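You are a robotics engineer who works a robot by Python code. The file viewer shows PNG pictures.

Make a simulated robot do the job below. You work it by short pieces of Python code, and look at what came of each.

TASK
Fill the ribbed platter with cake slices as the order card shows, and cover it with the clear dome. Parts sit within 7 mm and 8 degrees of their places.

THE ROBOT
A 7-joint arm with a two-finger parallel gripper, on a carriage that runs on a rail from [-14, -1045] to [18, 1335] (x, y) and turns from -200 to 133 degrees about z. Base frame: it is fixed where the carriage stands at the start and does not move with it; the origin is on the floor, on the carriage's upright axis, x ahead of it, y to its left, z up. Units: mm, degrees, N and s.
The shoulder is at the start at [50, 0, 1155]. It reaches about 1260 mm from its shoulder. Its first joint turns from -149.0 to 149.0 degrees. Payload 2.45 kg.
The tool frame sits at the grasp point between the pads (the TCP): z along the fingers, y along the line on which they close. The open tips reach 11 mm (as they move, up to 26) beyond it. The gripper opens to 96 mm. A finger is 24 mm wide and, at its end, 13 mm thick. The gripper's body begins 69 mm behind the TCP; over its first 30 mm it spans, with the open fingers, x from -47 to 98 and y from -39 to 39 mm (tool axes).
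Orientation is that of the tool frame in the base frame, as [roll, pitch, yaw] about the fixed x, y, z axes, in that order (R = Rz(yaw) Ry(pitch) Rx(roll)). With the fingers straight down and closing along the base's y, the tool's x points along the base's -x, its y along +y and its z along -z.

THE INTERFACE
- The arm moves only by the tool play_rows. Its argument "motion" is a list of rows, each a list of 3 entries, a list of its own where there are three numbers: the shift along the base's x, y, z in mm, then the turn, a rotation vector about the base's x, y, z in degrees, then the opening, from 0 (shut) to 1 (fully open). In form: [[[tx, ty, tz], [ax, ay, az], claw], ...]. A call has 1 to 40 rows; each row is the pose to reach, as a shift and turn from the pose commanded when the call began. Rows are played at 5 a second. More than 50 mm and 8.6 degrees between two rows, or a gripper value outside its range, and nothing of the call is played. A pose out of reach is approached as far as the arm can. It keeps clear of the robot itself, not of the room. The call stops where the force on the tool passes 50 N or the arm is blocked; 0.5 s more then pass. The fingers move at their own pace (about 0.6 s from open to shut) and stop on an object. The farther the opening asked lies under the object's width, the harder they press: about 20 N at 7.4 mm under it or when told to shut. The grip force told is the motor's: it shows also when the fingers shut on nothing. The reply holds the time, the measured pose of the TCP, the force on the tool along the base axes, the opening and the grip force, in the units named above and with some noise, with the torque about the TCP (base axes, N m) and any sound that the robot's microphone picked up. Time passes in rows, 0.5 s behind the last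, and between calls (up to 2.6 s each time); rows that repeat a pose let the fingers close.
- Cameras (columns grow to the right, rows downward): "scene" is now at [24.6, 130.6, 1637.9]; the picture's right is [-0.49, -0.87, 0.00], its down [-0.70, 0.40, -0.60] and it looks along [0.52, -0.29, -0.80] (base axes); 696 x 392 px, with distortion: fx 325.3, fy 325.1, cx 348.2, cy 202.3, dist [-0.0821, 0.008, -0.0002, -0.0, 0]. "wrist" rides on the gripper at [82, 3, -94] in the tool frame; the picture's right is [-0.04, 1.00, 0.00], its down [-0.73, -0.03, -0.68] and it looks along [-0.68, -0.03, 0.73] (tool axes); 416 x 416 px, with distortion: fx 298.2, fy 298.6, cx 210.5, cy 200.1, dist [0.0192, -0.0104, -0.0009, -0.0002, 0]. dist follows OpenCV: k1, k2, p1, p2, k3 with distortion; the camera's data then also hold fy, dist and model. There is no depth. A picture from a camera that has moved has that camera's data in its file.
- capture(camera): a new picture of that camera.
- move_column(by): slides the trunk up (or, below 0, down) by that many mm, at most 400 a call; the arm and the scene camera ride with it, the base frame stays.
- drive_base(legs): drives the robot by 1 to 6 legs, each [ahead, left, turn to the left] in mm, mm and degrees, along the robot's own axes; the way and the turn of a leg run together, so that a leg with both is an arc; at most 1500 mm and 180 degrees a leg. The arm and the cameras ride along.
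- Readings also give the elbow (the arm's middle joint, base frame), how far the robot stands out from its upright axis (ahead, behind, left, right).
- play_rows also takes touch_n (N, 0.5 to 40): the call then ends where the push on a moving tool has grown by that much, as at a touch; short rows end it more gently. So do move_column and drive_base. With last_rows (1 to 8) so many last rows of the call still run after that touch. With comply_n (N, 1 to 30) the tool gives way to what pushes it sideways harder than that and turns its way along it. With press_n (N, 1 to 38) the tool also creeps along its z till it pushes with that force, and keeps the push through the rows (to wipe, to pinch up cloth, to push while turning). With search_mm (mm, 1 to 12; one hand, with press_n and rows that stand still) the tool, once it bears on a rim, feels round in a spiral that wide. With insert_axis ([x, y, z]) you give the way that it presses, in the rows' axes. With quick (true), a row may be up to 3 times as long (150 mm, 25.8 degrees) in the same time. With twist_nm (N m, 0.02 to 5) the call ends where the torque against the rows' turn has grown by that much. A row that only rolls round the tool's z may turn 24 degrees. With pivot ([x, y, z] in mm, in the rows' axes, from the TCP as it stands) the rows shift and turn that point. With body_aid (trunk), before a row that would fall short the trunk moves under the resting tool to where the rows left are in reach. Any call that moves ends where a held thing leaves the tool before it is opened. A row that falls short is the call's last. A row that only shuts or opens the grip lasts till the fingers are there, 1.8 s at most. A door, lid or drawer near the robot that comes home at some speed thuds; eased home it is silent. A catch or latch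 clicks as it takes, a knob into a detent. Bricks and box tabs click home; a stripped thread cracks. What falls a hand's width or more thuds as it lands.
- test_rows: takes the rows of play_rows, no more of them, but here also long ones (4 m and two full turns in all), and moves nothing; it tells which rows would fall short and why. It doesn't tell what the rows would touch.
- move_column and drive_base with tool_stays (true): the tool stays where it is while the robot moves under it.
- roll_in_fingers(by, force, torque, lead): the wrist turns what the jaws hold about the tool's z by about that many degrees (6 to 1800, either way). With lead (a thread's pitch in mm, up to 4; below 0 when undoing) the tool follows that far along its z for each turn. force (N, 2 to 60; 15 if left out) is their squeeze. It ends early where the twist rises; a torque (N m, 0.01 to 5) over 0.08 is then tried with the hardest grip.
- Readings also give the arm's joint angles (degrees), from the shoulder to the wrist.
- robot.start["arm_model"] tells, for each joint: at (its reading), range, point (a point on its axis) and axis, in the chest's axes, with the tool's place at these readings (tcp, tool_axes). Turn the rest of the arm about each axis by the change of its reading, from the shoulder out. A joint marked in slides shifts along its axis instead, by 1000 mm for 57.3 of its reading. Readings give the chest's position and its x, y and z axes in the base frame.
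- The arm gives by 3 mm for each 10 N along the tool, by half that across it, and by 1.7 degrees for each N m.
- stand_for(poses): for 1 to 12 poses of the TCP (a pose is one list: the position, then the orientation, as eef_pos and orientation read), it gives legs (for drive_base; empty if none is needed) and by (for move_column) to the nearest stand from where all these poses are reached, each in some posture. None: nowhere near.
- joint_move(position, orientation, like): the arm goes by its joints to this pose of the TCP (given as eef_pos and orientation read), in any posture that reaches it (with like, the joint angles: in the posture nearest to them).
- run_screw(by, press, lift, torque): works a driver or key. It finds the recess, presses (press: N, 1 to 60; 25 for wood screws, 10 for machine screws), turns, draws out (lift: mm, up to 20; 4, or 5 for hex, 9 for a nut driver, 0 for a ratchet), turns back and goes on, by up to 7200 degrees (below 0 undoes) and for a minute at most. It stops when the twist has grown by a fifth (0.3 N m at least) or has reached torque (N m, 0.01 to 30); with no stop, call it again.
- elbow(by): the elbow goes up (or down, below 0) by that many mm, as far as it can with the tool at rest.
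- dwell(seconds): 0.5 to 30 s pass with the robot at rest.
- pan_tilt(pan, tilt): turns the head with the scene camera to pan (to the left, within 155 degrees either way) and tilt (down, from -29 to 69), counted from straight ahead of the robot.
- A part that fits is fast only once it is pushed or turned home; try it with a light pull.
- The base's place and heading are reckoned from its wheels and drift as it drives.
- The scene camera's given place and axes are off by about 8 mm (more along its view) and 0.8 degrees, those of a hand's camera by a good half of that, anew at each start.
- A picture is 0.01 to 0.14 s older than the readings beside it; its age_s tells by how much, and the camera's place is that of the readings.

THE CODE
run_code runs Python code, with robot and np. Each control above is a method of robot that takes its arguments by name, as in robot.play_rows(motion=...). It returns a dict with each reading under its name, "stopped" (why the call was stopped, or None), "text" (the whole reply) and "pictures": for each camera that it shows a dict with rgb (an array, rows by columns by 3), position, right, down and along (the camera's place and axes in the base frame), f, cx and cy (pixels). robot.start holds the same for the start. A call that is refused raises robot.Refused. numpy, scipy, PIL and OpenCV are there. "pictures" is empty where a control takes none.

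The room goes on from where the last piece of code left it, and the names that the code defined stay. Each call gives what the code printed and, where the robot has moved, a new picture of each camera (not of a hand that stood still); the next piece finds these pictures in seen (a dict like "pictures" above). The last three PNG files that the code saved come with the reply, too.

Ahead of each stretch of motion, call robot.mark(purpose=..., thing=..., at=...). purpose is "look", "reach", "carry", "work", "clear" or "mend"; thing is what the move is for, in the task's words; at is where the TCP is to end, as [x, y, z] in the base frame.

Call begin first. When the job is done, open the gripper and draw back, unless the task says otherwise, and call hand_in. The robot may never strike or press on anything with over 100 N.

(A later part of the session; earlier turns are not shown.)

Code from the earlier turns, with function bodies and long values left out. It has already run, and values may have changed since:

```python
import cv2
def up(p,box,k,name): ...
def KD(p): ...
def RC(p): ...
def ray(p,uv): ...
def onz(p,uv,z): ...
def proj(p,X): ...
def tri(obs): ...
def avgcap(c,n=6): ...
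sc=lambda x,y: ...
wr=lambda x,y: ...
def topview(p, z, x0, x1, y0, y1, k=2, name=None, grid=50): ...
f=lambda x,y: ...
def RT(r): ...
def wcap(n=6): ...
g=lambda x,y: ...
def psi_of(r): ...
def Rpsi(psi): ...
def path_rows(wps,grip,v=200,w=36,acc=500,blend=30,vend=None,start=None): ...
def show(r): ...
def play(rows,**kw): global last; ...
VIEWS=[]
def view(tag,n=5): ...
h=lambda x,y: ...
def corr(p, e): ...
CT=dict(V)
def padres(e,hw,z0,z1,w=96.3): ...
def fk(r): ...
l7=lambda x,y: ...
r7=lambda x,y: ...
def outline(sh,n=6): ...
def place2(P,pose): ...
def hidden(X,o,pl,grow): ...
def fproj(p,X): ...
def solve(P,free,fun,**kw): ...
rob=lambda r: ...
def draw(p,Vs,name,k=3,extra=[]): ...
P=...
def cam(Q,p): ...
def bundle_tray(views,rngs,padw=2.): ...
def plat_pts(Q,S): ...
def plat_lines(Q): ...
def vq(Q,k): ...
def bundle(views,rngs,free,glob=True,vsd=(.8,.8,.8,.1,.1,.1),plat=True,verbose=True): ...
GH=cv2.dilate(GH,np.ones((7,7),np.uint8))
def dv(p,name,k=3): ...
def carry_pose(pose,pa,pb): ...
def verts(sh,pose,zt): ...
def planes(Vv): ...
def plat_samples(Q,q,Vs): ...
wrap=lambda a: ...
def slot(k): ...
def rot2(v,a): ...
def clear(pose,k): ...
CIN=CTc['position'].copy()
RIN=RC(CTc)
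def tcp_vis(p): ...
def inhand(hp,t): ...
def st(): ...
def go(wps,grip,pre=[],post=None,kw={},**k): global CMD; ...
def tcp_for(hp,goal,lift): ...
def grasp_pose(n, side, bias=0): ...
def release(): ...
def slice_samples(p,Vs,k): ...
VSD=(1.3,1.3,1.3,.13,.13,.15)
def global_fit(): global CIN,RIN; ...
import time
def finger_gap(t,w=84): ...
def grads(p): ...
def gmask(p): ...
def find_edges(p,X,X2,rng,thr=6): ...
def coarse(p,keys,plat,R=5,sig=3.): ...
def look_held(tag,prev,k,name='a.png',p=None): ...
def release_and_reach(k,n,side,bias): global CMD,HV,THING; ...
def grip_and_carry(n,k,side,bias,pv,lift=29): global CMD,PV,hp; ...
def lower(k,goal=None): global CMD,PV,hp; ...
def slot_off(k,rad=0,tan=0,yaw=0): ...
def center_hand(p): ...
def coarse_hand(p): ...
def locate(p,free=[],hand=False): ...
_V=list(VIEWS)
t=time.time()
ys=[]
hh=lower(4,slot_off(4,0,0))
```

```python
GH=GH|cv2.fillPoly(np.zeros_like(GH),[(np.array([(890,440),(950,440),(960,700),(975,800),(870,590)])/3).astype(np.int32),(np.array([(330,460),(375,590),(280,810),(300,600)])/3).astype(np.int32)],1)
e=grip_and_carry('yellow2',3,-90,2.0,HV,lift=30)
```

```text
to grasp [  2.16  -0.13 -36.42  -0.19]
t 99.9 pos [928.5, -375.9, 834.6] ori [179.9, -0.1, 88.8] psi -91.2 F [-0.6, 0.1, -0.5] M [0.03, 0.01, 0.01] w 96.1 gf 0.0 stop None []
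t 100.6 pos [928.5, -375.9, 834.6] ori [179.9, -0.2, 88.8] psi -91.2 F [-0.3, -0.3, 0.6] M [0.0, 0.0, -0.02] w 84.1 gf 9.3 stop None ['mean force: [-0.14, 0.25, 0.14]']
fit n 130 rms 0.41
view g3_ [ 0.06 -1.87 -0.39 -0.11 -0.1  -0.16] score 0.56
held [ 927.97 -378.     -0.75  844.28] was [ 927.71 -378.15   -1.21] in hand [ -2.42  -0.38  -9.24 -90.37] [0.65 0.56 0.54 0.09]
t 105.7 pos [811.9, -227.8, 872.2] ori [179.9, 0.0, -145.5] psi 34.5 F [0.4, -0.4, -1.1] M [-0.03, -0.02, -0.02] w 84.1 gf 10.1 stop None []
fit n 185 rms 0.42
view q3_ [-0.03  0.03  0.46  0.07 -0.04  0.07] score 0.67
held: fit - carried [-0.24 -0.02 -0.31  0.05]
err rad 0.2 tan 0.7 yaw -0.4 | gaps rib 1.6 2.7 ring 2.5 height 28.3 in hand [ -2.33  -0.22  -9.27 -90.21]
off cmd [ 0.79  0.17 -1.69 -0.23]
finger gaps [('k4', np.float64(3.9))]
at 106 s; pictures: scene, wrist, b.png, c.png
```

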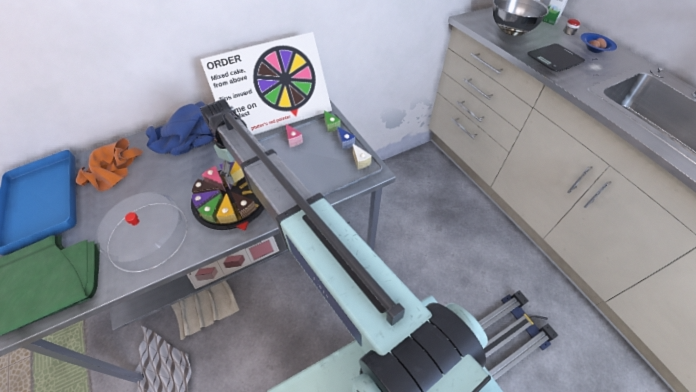

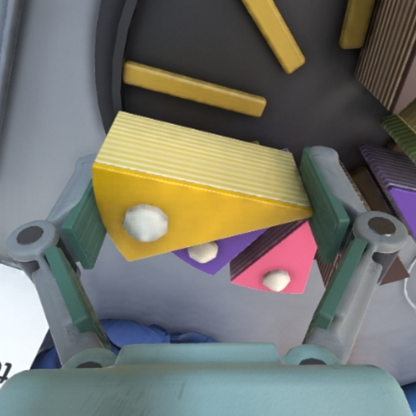

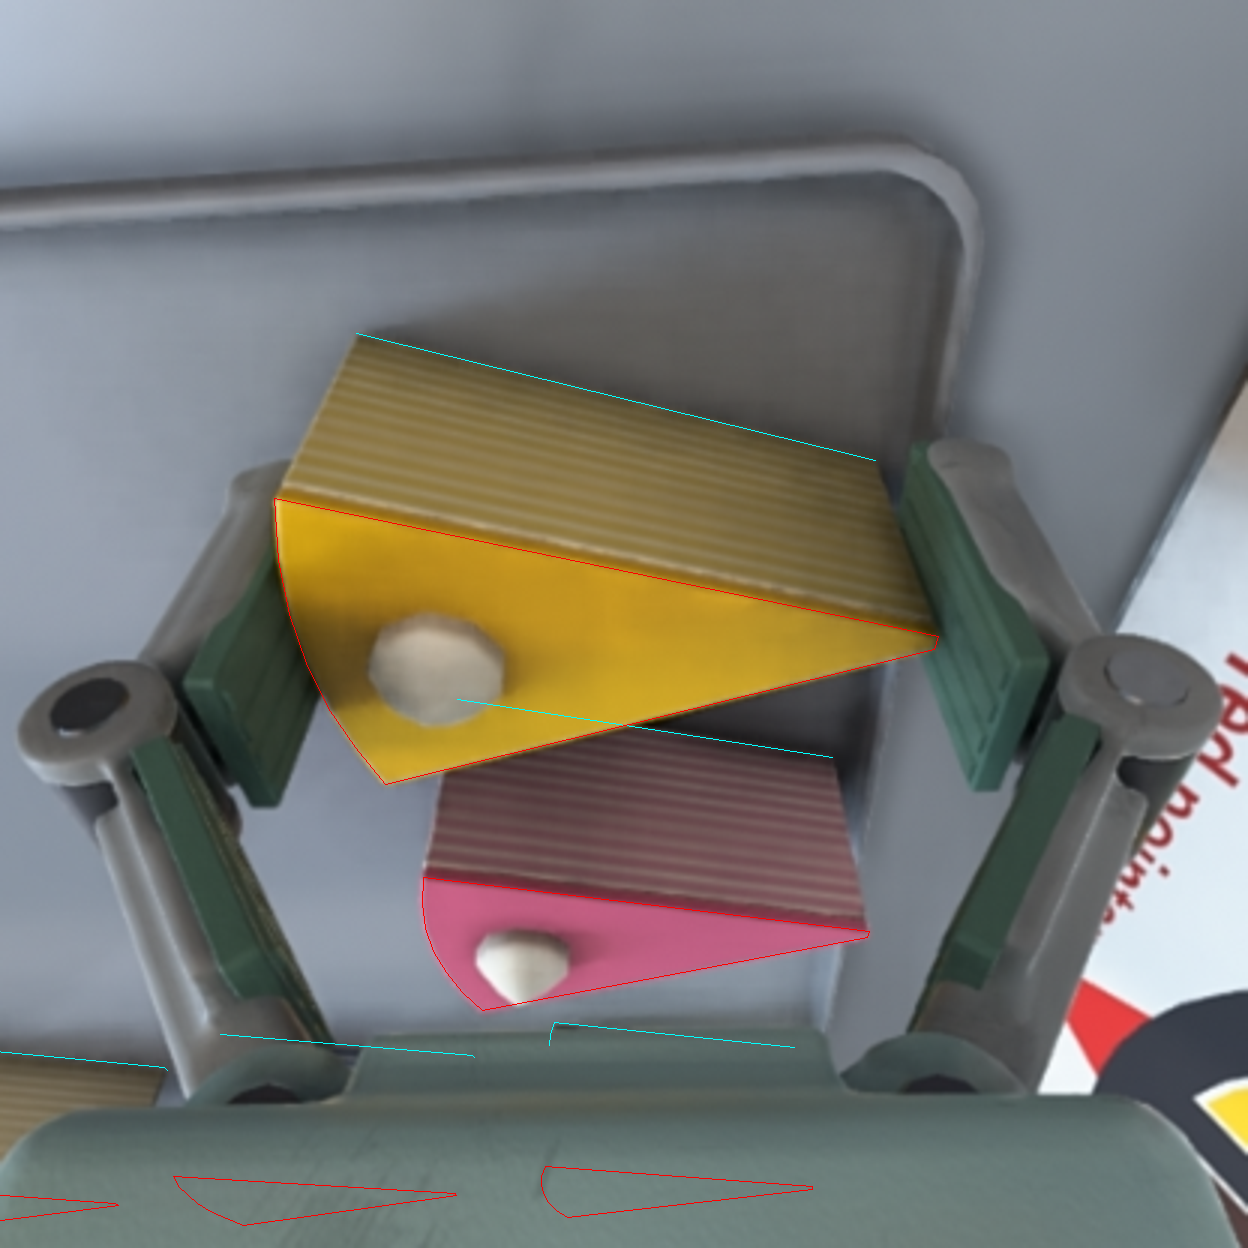

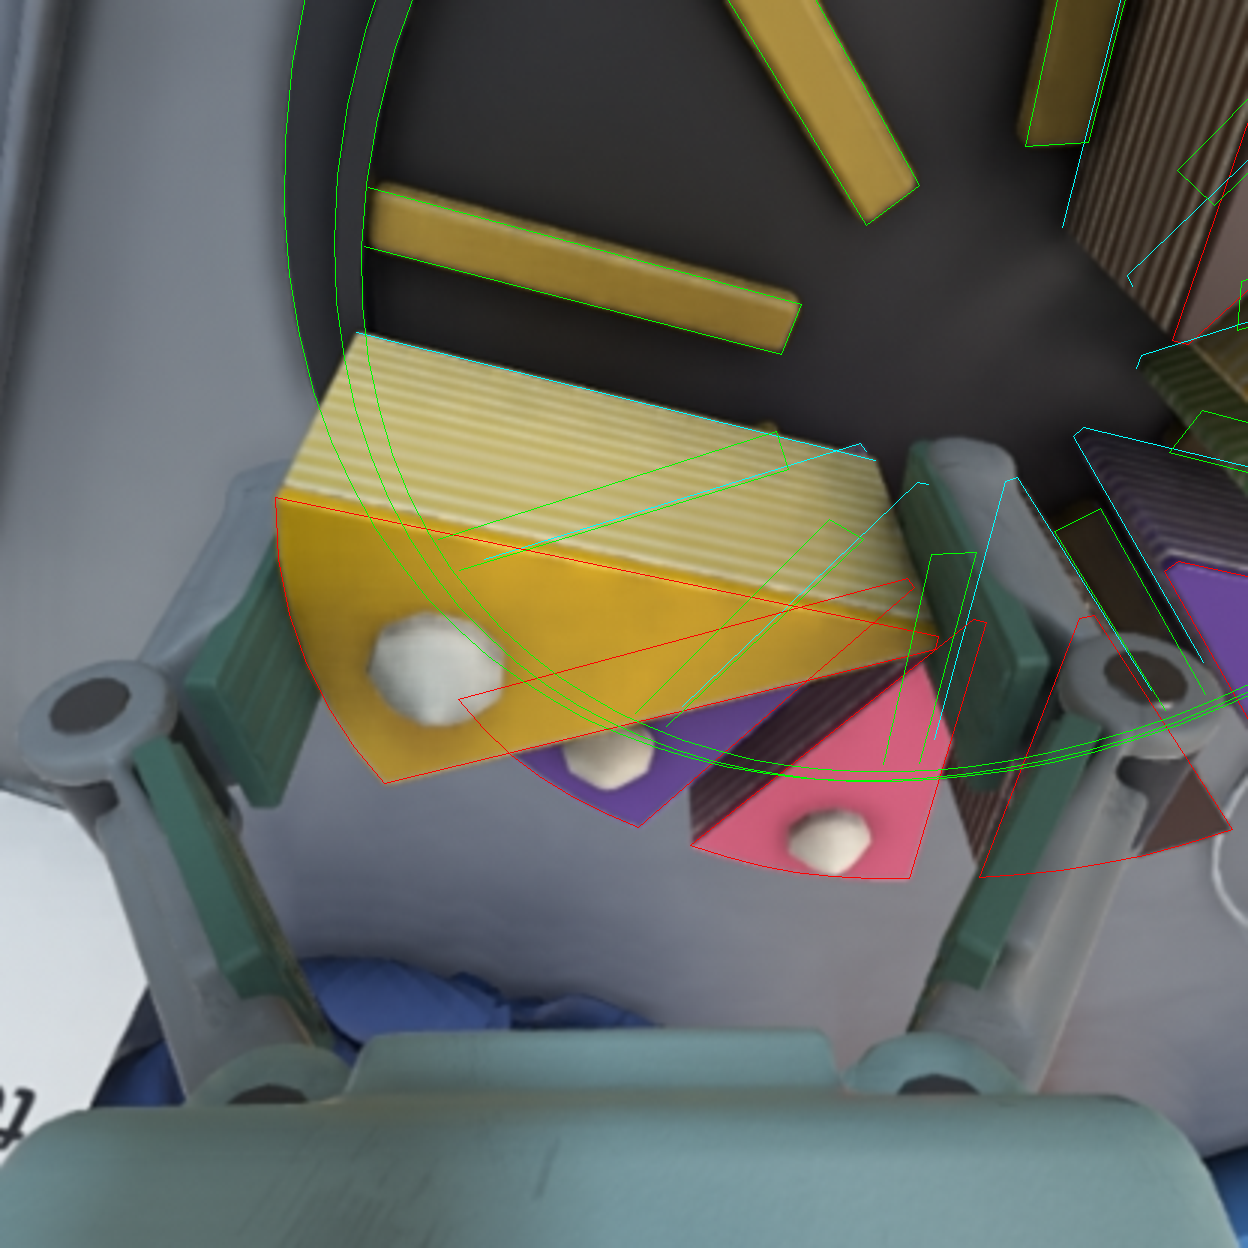

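```python
CTc=dict(CT);CTc['position']=CIN;CTc['right'],CTc['down'],CTc['along']=RIN.T
for y,pts in((-42,[(325,467),(278,806),(212,680)]),(42,[(915,445),(974,790),(1019,660)])):
    d=ray(CTc,[h(*q) for q in pts]);print(CIN+d*((y-CIN[1])/d[:,1])[:,None])
hh=lower(3,slot_off(3,0.8,0,-0.8))
if hh<2: release_and_reach(3,'green2',-90,-2.0)
```

```text
[[ 11.76 -42.    15.51]
 [ -7.86 -42.   -28.43]
 [ 14.73 -42.   -28.39]]
[[ 11.88  42.    15.78]
 [ -7.7   42.   -28.74]
 [ 14.17  42.   -28.28]]
shift [ -0.18  -0.89 -30.54  -0.41]
finger gaps [('k4', np.float64(4.3))]
t 108.2 pos [813.9, -227.9, 842.2] ori [179.8, 0.1, -146.0] psi 34.0 F [0.0, -0.1, 0.2] M [0.0, 0.02, 0.04] w 84.1 gf 9.5 stop stopped in row 8: the force on the tool changed by as much as was asked; the commanded pose now lies on the row's line, as far along as the tool got []
fit n 150 rms 0.52
view r3_ [ 0.07 -0.09 -1.89  0.12 -0.15  0.13] score 0.63
held: fit - carried [ 0.11  0.08 -0.05  0.02]
err rad 1.1 tan 0.9 yaw -1.0 | gaps rib 1.4 2.8 ring 1.4 height -0.3 in hand [ -2.39  -0.14  -9.26 -90.19]
t 109.7 pos [811.0, -226.7, 884.5] ori [179.8, 0.1, -146.0] psi 34.0 F [-0.6, -0.1, -0.4] M [0.0, -0.01, -0.04] w 95.9 gf 0.0 stop None []
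fit n 197 rms 0.35
view u3_ [ 1.02 -1.53 -0.51  0.07  0.02  0.09] score 0.71
PLACED 3 err rad 1.0 tan 0.5 yaw -0.8 | gaps rib 1.8 2.5 ring 1.7 [-1.19  0.35 -0.85 -0.01]
t 114.3 pos [927.5, -619.9, 868.3] ori [-179.7, -0.1, 90.8] psi -89.2 F [-0.5, -0.9, -0.6] M [0.02, 0.04, -0.02] w 95.9 gf 0.0 stop None []
fit n 93 rms 0.61
view h_green2 [ 0.83 -1.25 -3.3   0.13 -0.13  0.09] score 0.52
hover [ 0.07  0.24  1.18 -0.  ]
at 114 s; pictures: scene, wrist, a.png, b.png, c.png
```

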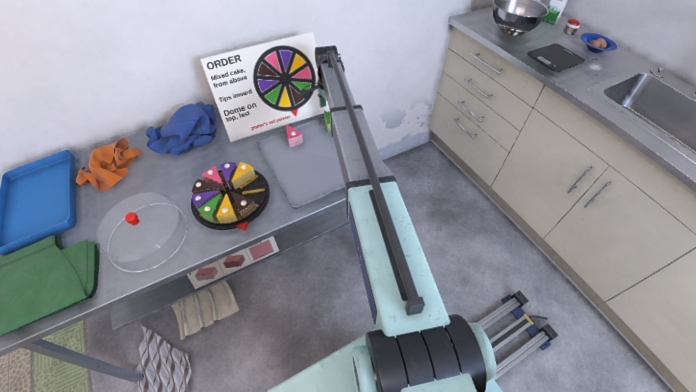

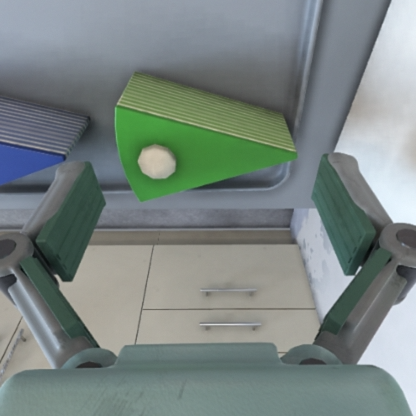

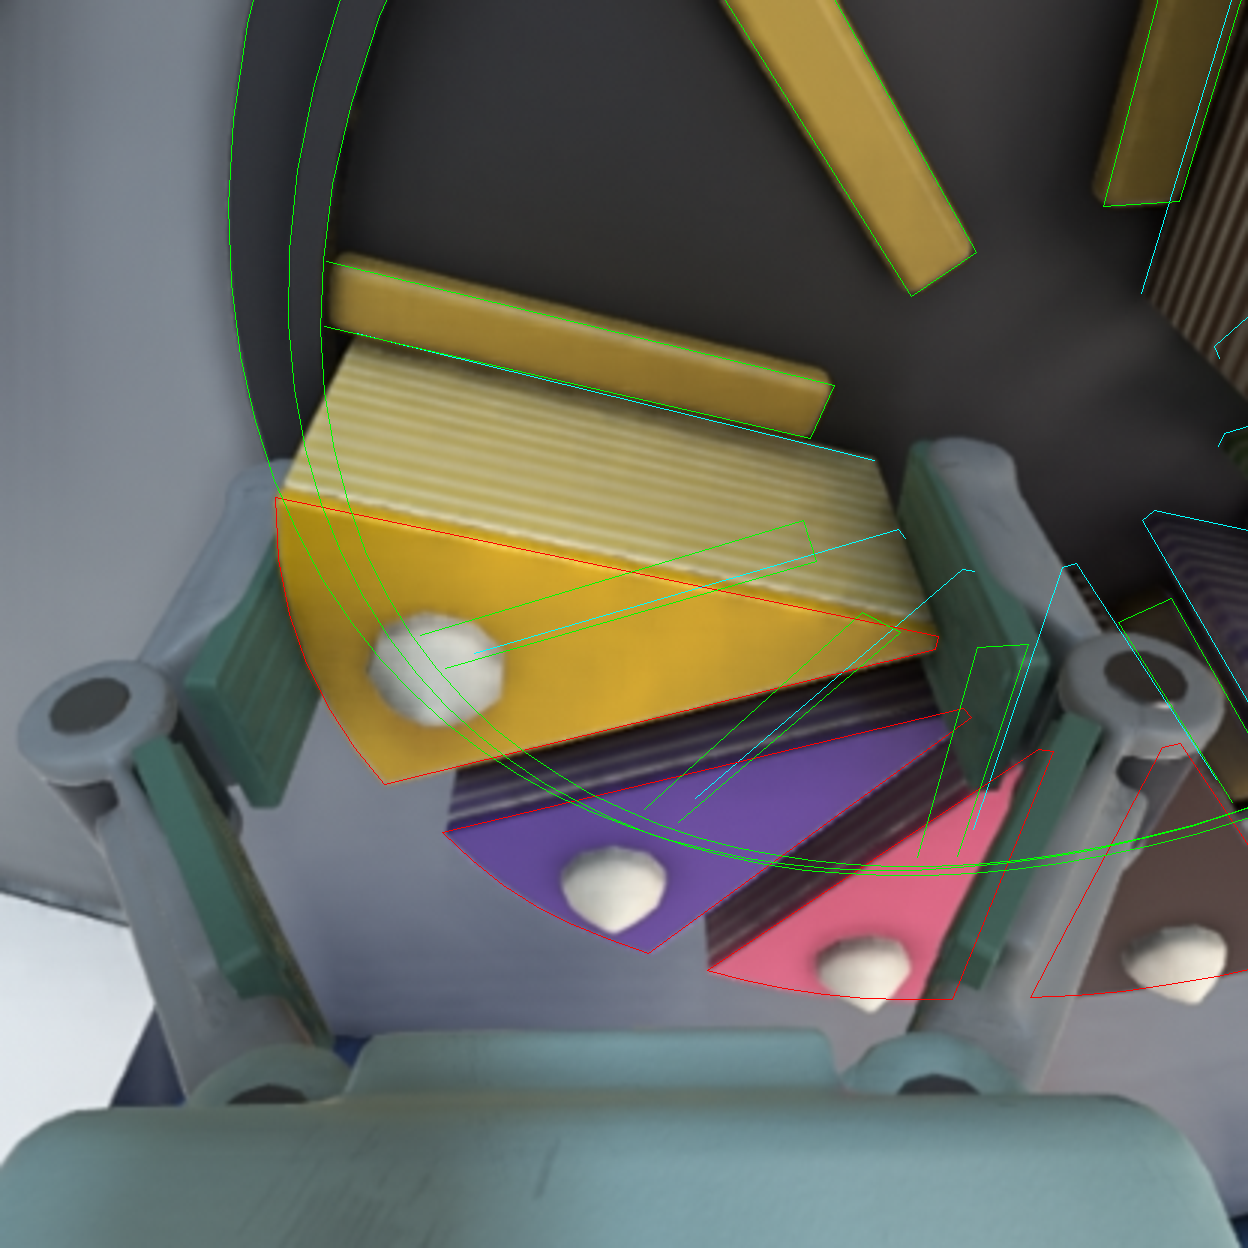

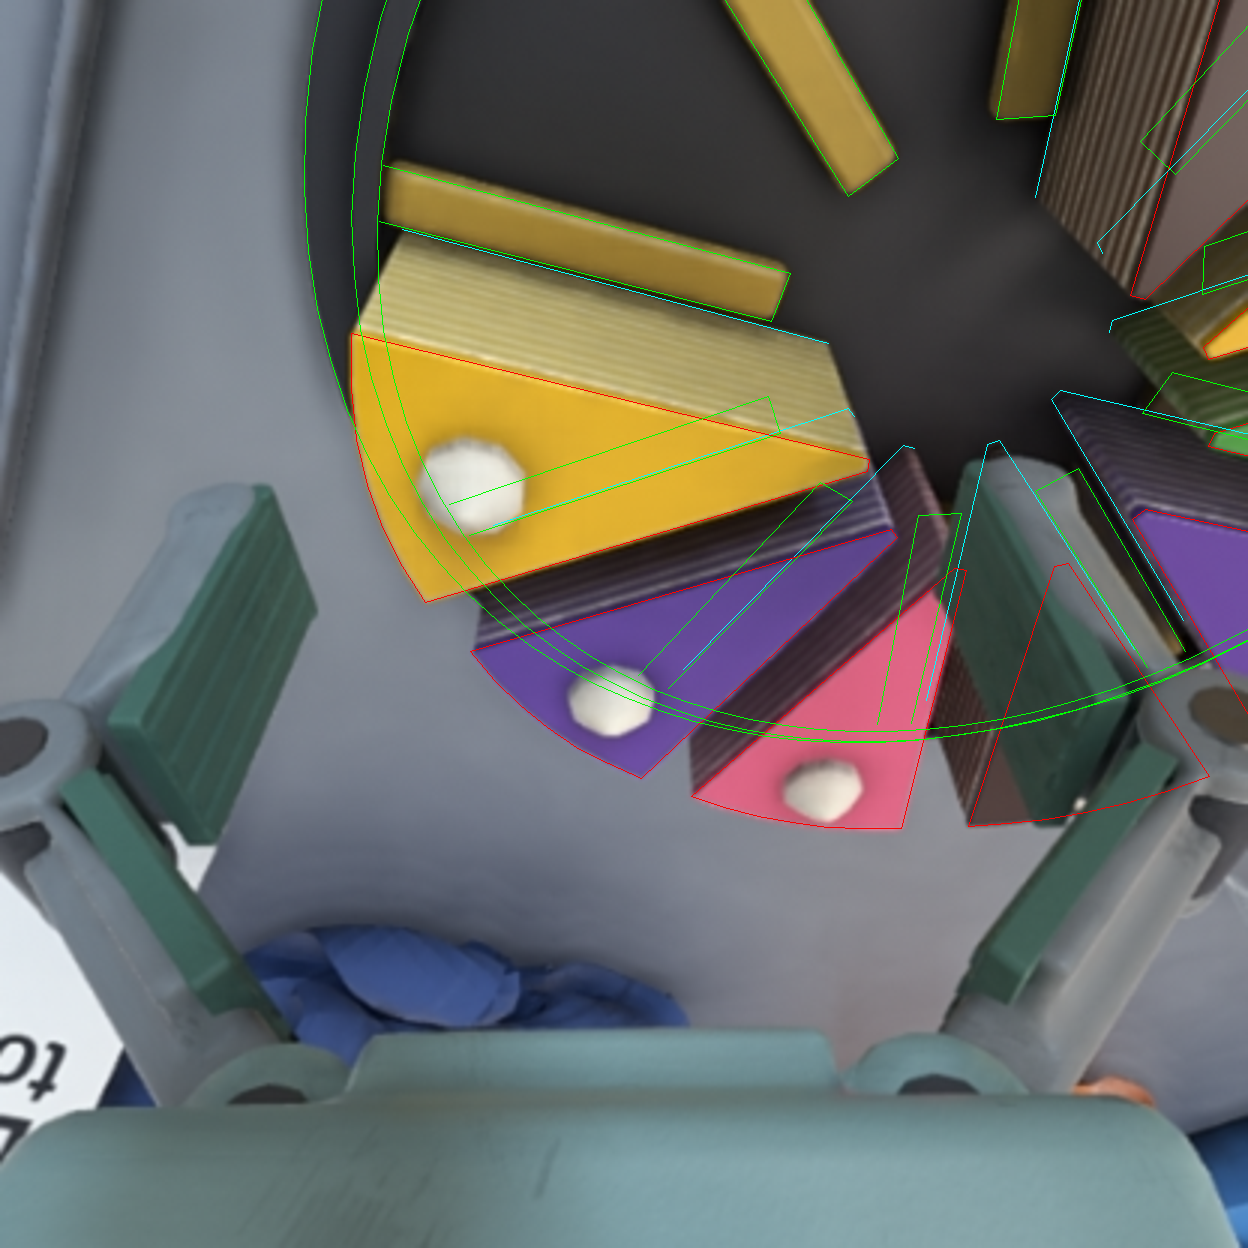

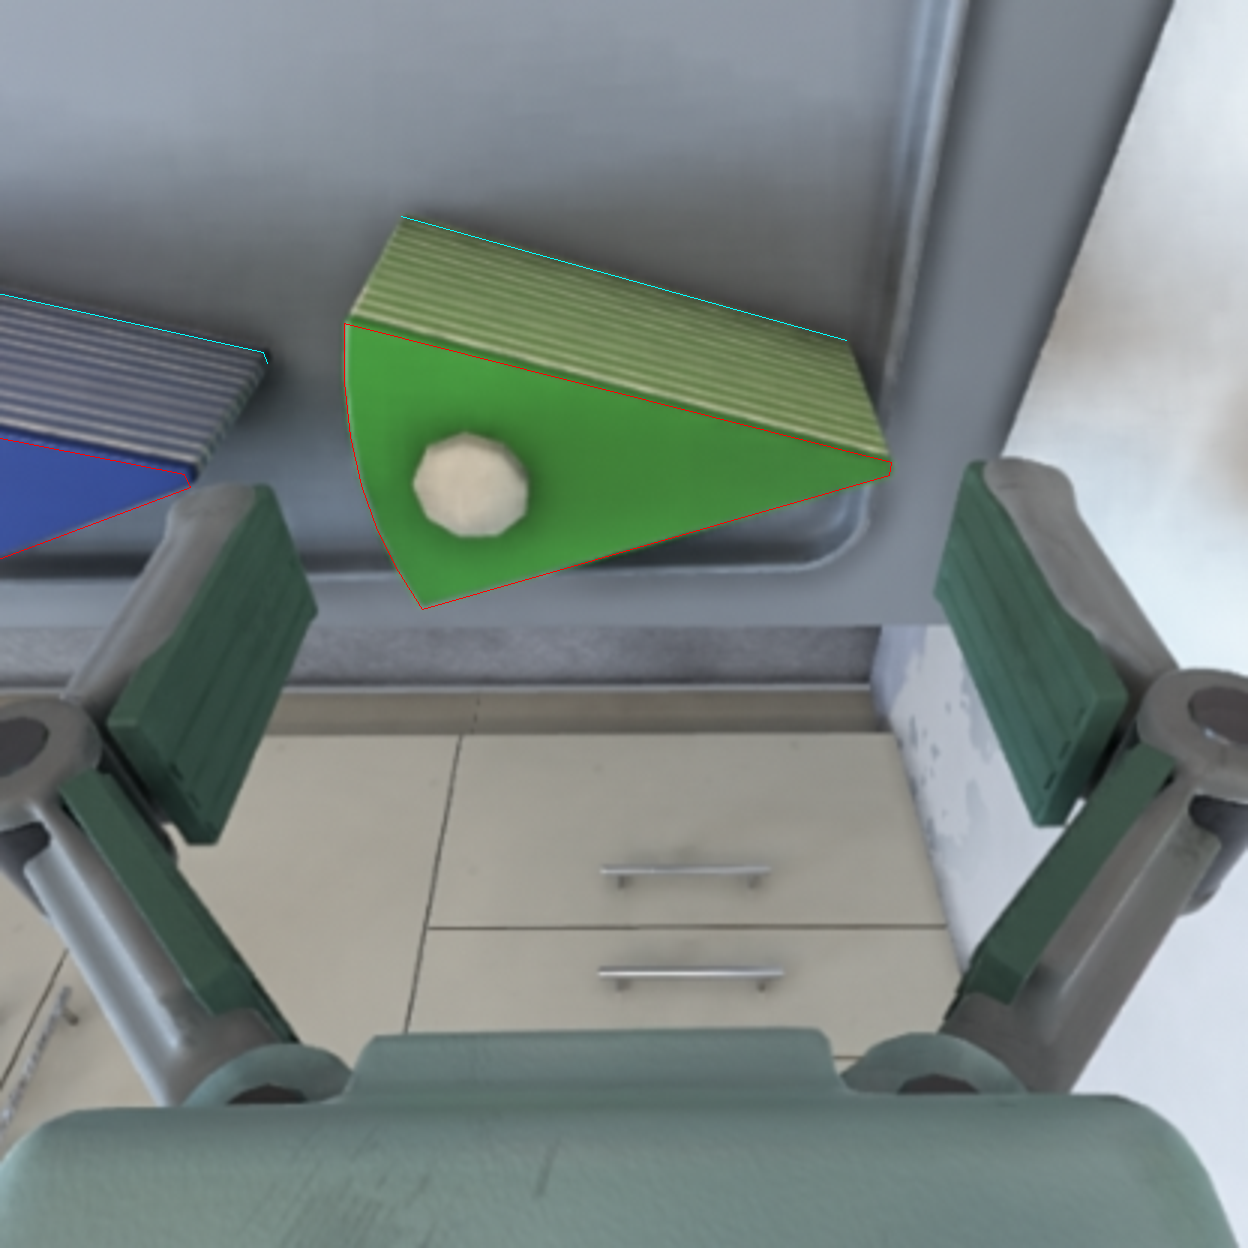

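```python
e=grip_and_carry('green2',1,-90,-2.8,HV,lift=30)
```

```text
to grasp [ -0.06  -1.04 -35.18   0.  ]
t 115.5 pos [930.4, -619.9, 833.0] ori [-179.7, 0.0, 90.8] psi -89.2 F [-0.6, -0.6, -0.5] M [0.02, 0.0, 0.02] w 95.9 gf 0.0 stop None []
t 116.2 pos [930.4, -619.8, 833.0] ori [-179.7, 0.0, 90.8] psi -89.2 F [-0.3, 1.1, -0.5] M [-0.01, 0.04, 0.01] w 84.0 gf 9.7 stop None ['mean force: [-0.03, 0.28, 0.26]']
fit n 87 rms 0.46
view g1_ [ 1.33 -2.57 -0.48  0.   -0.01  0.01] score 0.56
held [ 929.92 -617.65    0.22  842.27] was [ 929.6  -617.23    0.56] in hand [  1.33  -0.95 -10.67 -89.42] [ 1.25  1.06 -2.9   0.23]
t 120.2 pos [733.1, -226.6, 870.3] ori [179.8, 0.0, 143.9] psi -36.1 F [-0.4, 0.2, -0.7] M [0.0, 0.02, -0.01] w 84.0 gf 9.9 stop None []
fit n 212 rms 0.42
view q1_ [ 1.18 -1.41 -0.73 -0.04 -0.05  0.  ] score 0.57
held: fit - carried [ 0.06  0.3  -0.41  0.05]
err rad 1.1 tan -0.6 yaw 0.0 | gaps rib 3.2 2.1 ring 1.5 height 28.1 in hand [  1.55  -0.21 -10.51 -89.22]
off cmd [-1.39 -1.25 -1.75  0.24]
finger gaps [('k0', np.float64(2.5))]
at 120 s; pictures: scene, wrist, b.png, c.png
```

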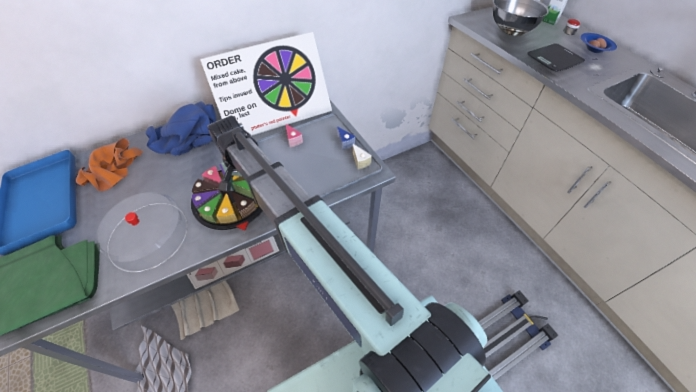

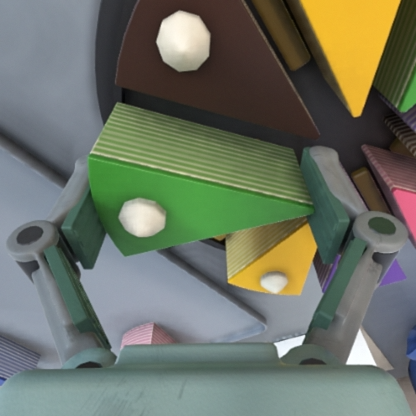

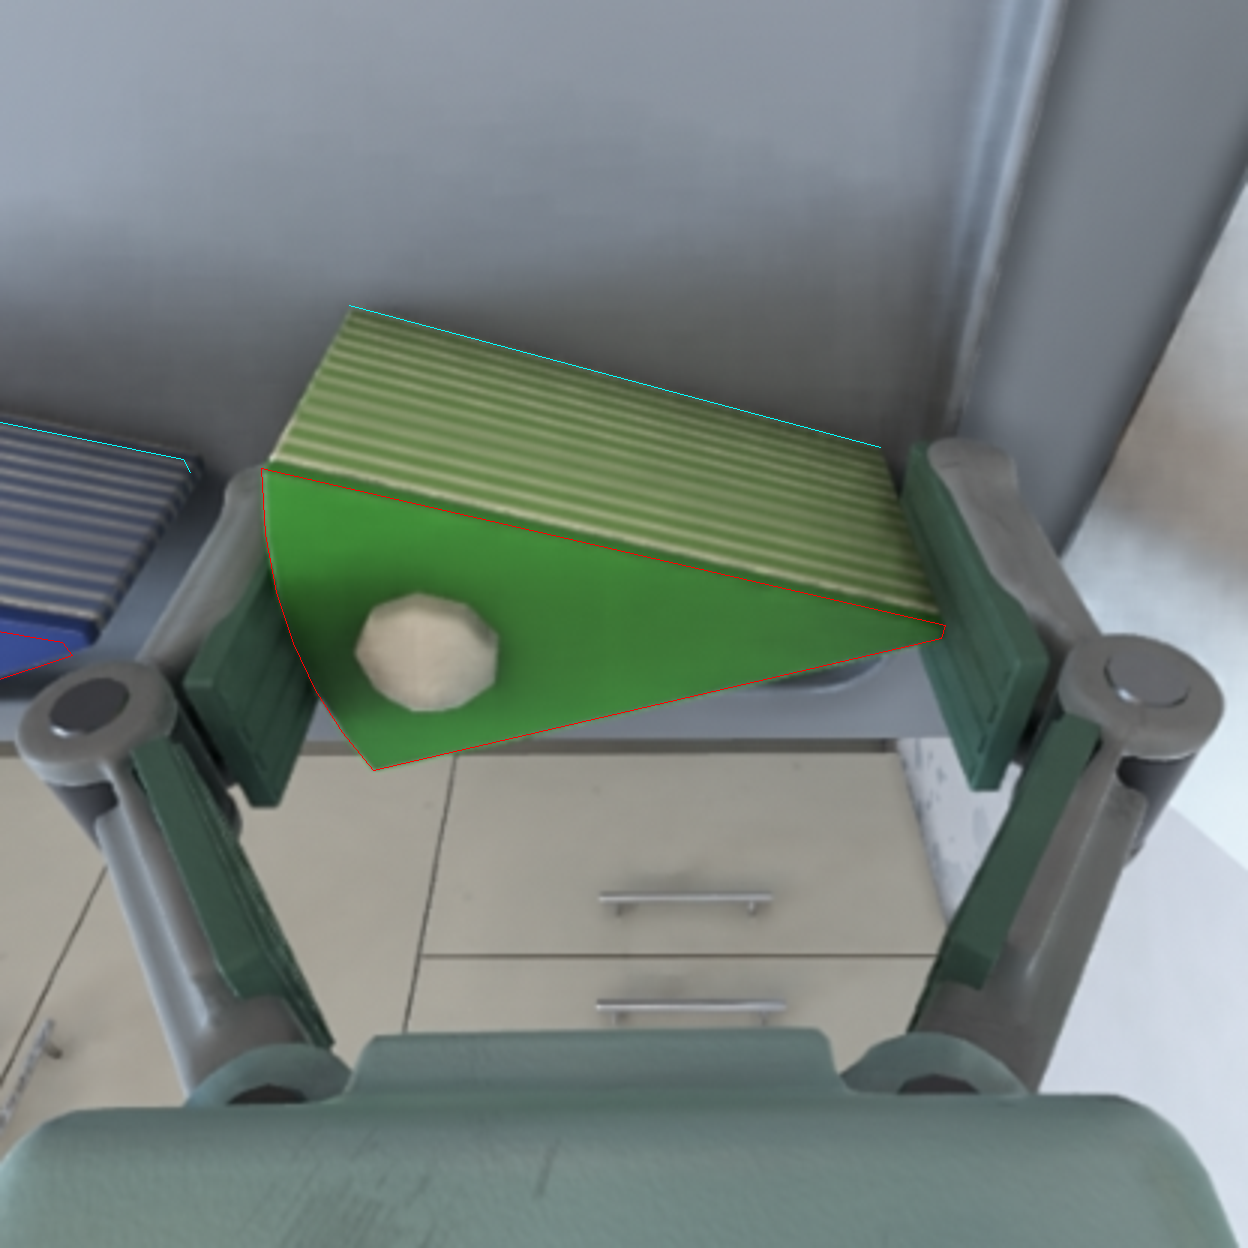

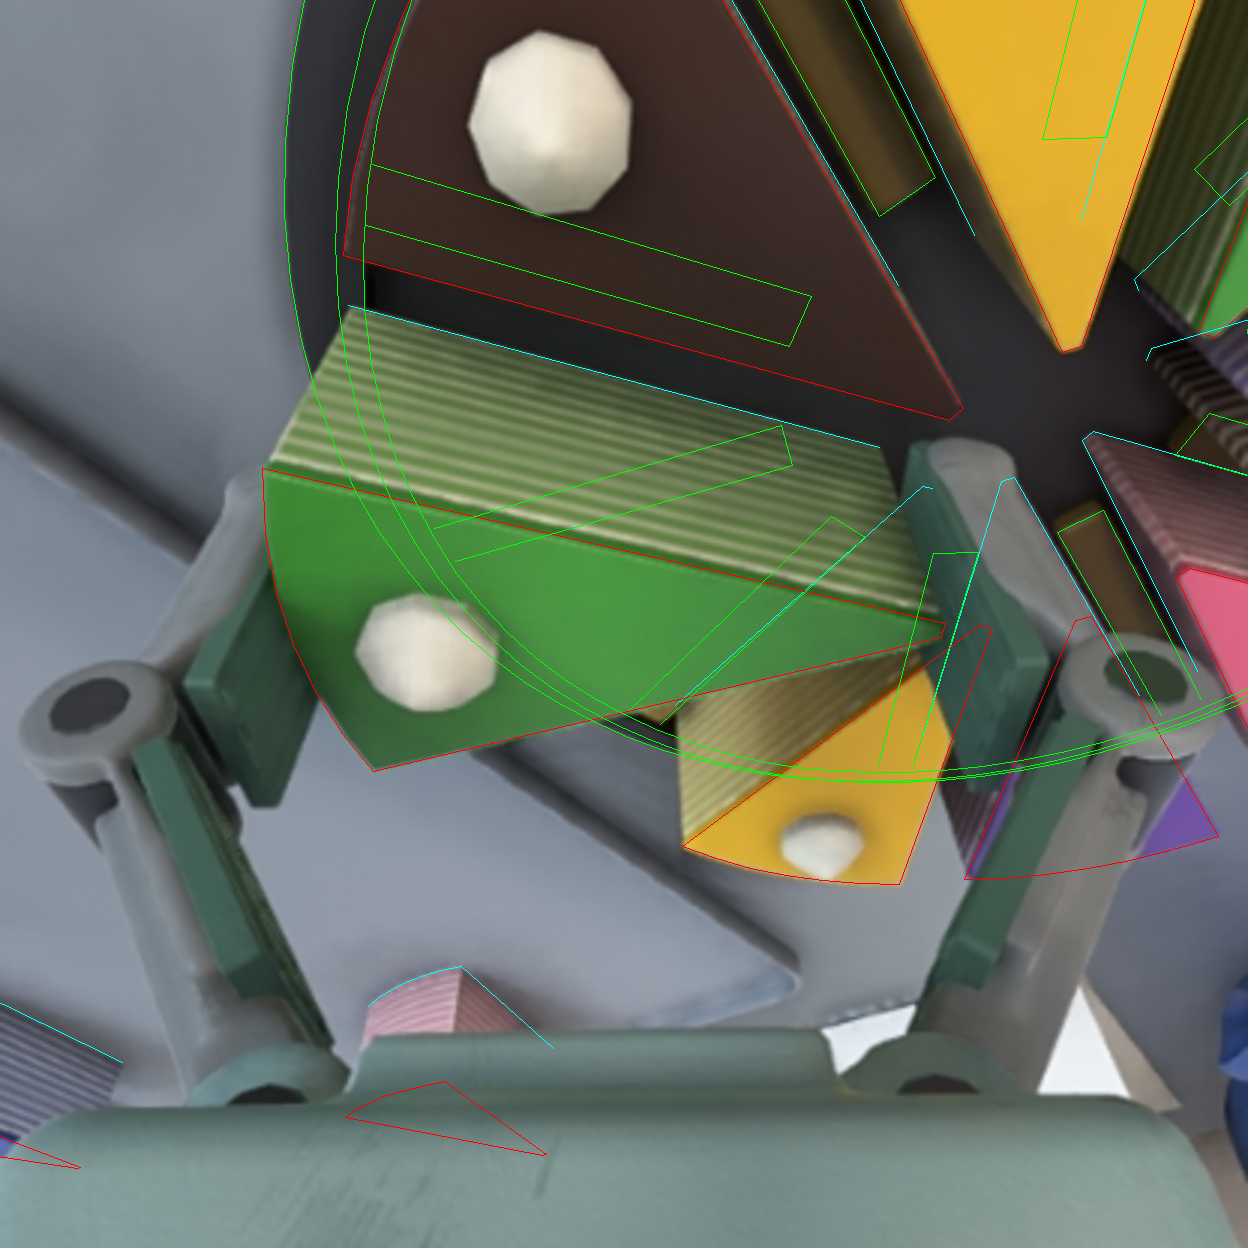

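```python
hh=lower(1,slot_off(1,0.8,0,0.2))
if hh<2: release_and_reach(1,'pink2',-90,-0.8)
```

```text
shift [  0.64  -0.1  -30.29   0.16]
finger gaps [('k0', np.float64(2.9))]
t 122.6 pos [733.4, -226.1, 842.0] ori [179.9, 0.0, 143.9] psi -36.1 F [0.2, 0.6, -0.2] M [-0.01, 0.0, -0.01] w 84.0 gf 9.8 stop stopped in row 8: the force on the tool changed by as much as was asked; the commanded pose now lies on the row's line, as far along as the tool got []
fit n 125 rms 0.41
view r1_ [ 0.68 -2.06 -0.16  0.12 -0.1   0.02] score 0.62
held: fit - carried [ 0.32 -0.43 -0.42 -0.04]
err rad -0.2 tan 0.7 yaw -0.2 | gaps rib 1.5 2.7 ring 2.8 height -0.1 in hand [  1.42  -0.37 -10.36 -89.01]
t 124.3 pos [733.5, -225.2, 884.0] ori [179.9, 0.0, 143.9] psi -36.1 F [0.3, 0.6, 0.9] M [0.01, -0.02, 0.01] w 96.2 gf 0.1 stop None []
fit n 242 rms 0.39
view u1_ [ 1.1  -1.22 -0.47 -0.06 -0.18  0.03] score 0.64
PLACED 1 err rad -0.4 tan 0.5 yaw 0.2 | gaps rib 1.6 2.6 ring 3.1 [-0.01  0.4  -0.16  0.02]
t 127.0 pos [929.1, -458.0, 868.1] ori [-180.0, -0.3, 91.3] psi -88.7 F [-0.9, 1.0, 0.2] M [-0.02, 0.01, 0.03] w 96.2 gf 0.0 stop None []
fit n 92 rms 0.43
view h_pink2 [ 0.31 -1.58 -2.4   0.08  0.05 -0.04] score 0.54
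hover [-0.36 -0.78  1.41  0.37]
at 127 s; pictures: scene, wrist, a.png, b.png, c.png
```

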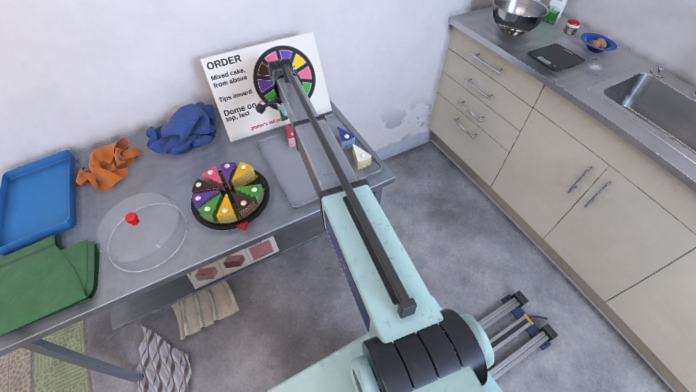

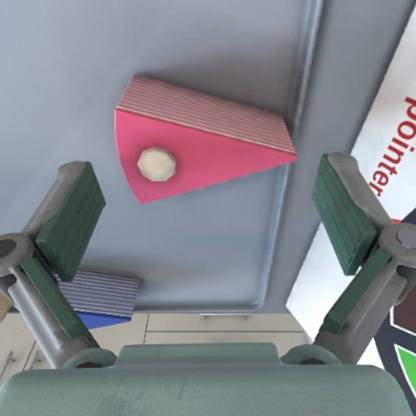

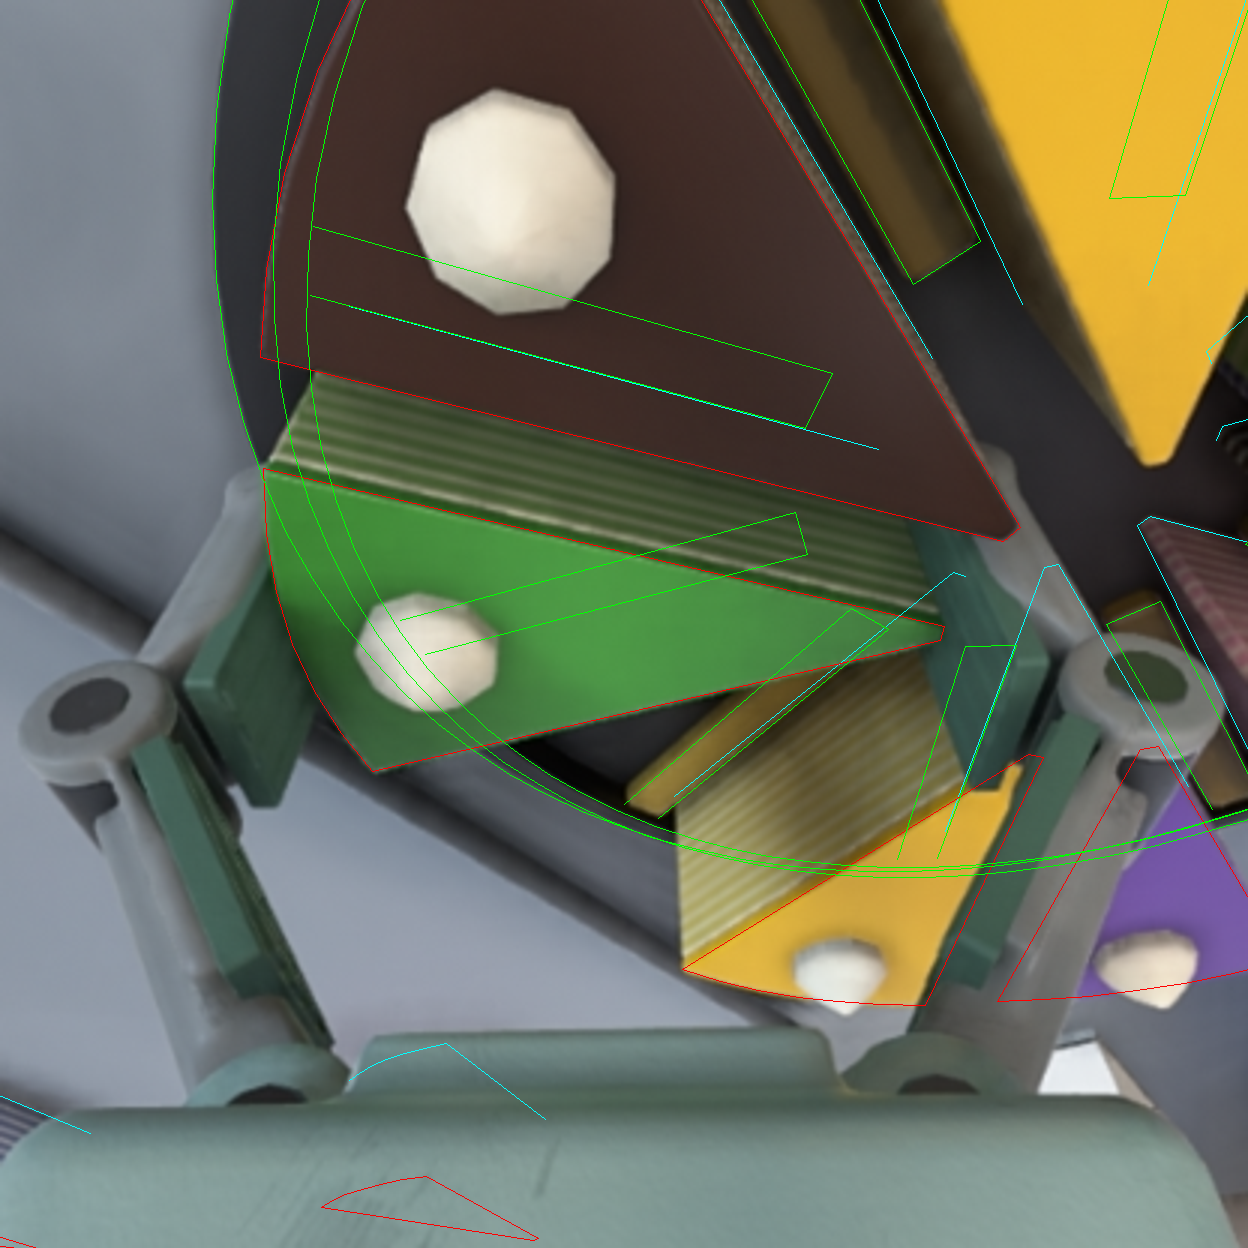

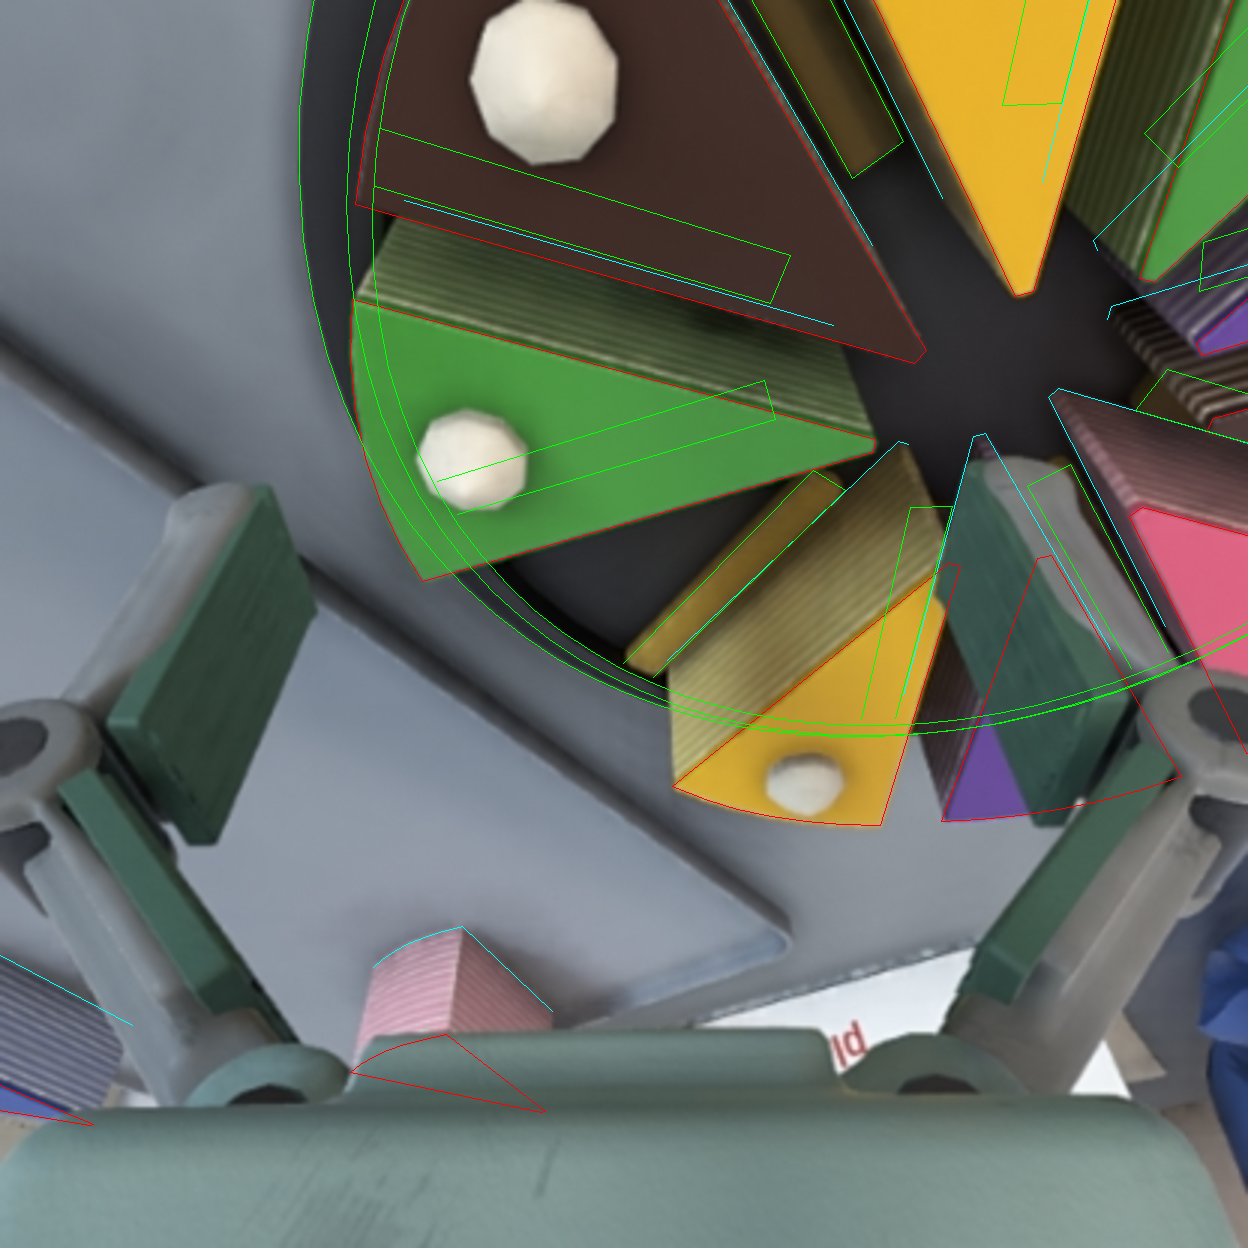

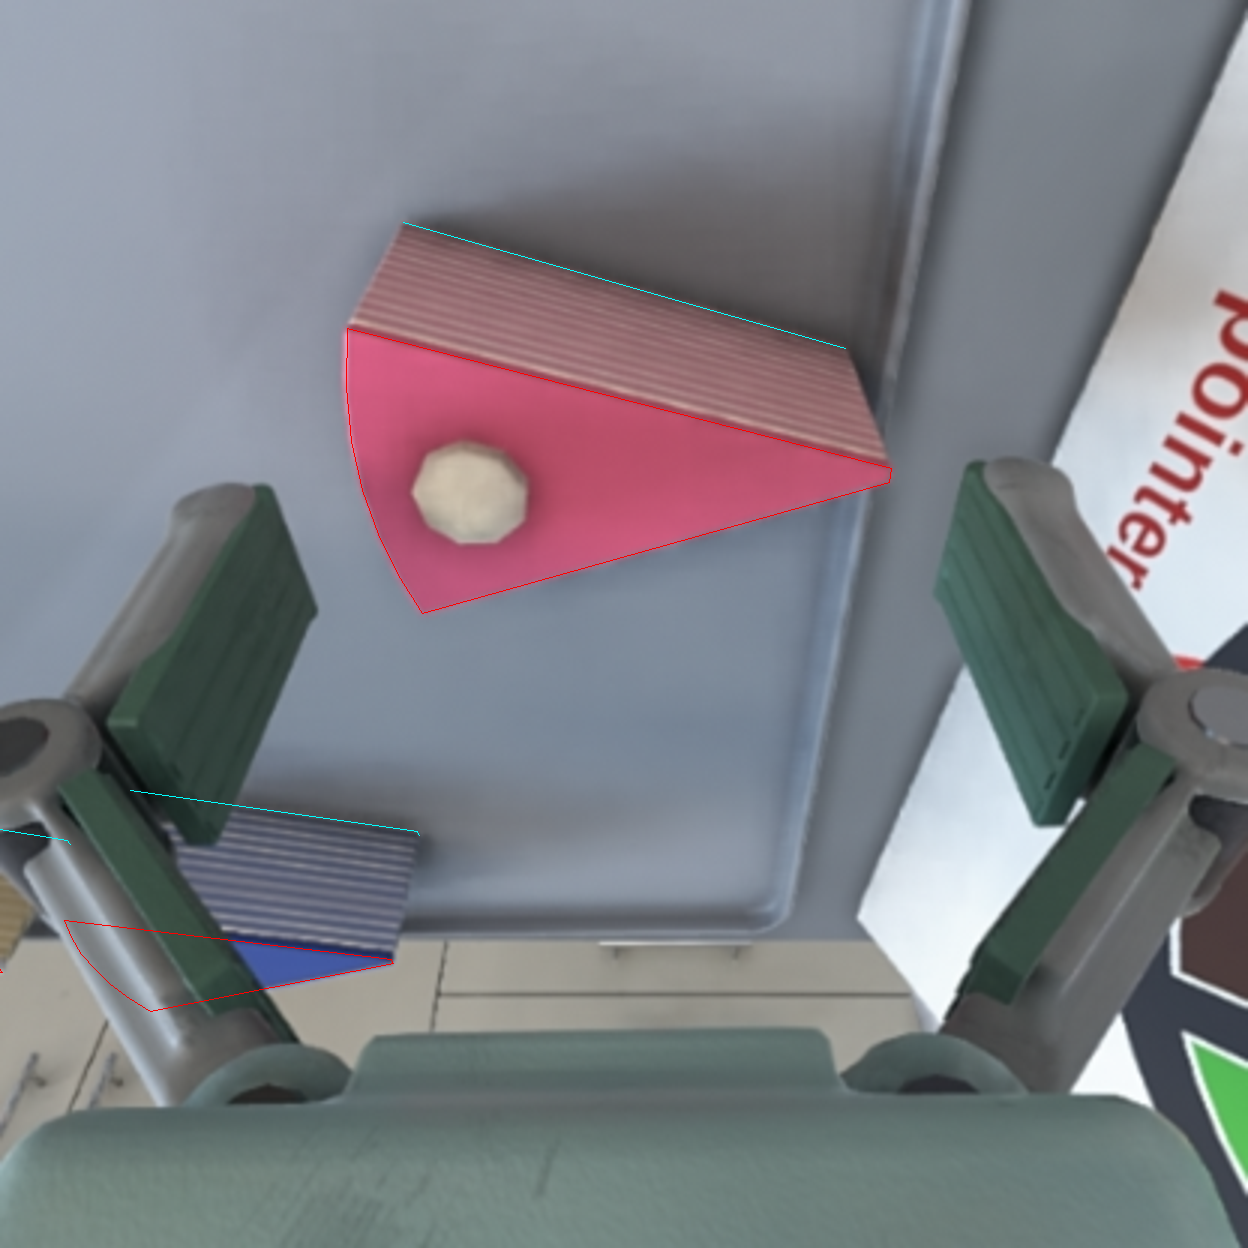

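```python
e=grip_and_carry('pink2',2,-90,-1.5,HV,lift=31)
```

```text
to grasp [  0.37   0.08 -35.41  -0.37]
t 128.2 pos [925.8, -457.4, 833.6] ori [-180.0, -0.3, 90.9] psi -89.1 F [1.2, -0.4, -1.4] M [0.06, 0.0, 0.01] w 96.2 gf 0.1 stop None []
t 129.0 pos [925.8, -457.4, 833.6] ori [179.9, -0.3, 90.9] psi -89.1 F [0.4, 0.4, 0.6] M [-0.02, -0.03, 0.01] w 83.9 gf 9.4 stop None ['mean force: [-0.32, 0.05, 0.08]']
fit n 104 rms 0.56
view g2_ [-0.38 -2.62 -1.84 -0.01 -0.09 -0.05] score 0.40
held [ 926.51 -457.06    1.33  843.95] was [ 928.24 -457.59    1.07] in hand [  0.5   -0.75  -8.95 -90.42] [-0.99  1.54  0.5  -0.16]
t 133.1 pos [773.7, -236.7, 872.3] ori [-179.8, 0.1, 178.3] psi -1.7 F [-0.6, -0.6, -0.8] M [0.01, -0.01, 0.02] w 83.9 gf 9.5 stop None []
fit n 195 rms 0.39
view q2_ [ 1.33  0.09  0.43  0.05 -0.03  0.06] score 0.65
held: fit - carried [ 0.1   0.02 -0.4   0.18]
err rad -1.9 tan 0.6 yaw -0.6 | gaps rib 0.9 1.9 ring 4.5 height 30.5 in hand [  0.01  -0.79  -9.48 -90.22]
off cmd [ 0.17  1.93 -1.02 -0.39]
finger gaps [('k3', np.float64(2.8)), ('k1', np.float64(3.3))]
at 133 s; pictures: scene, wrist, b.png, c.png
```

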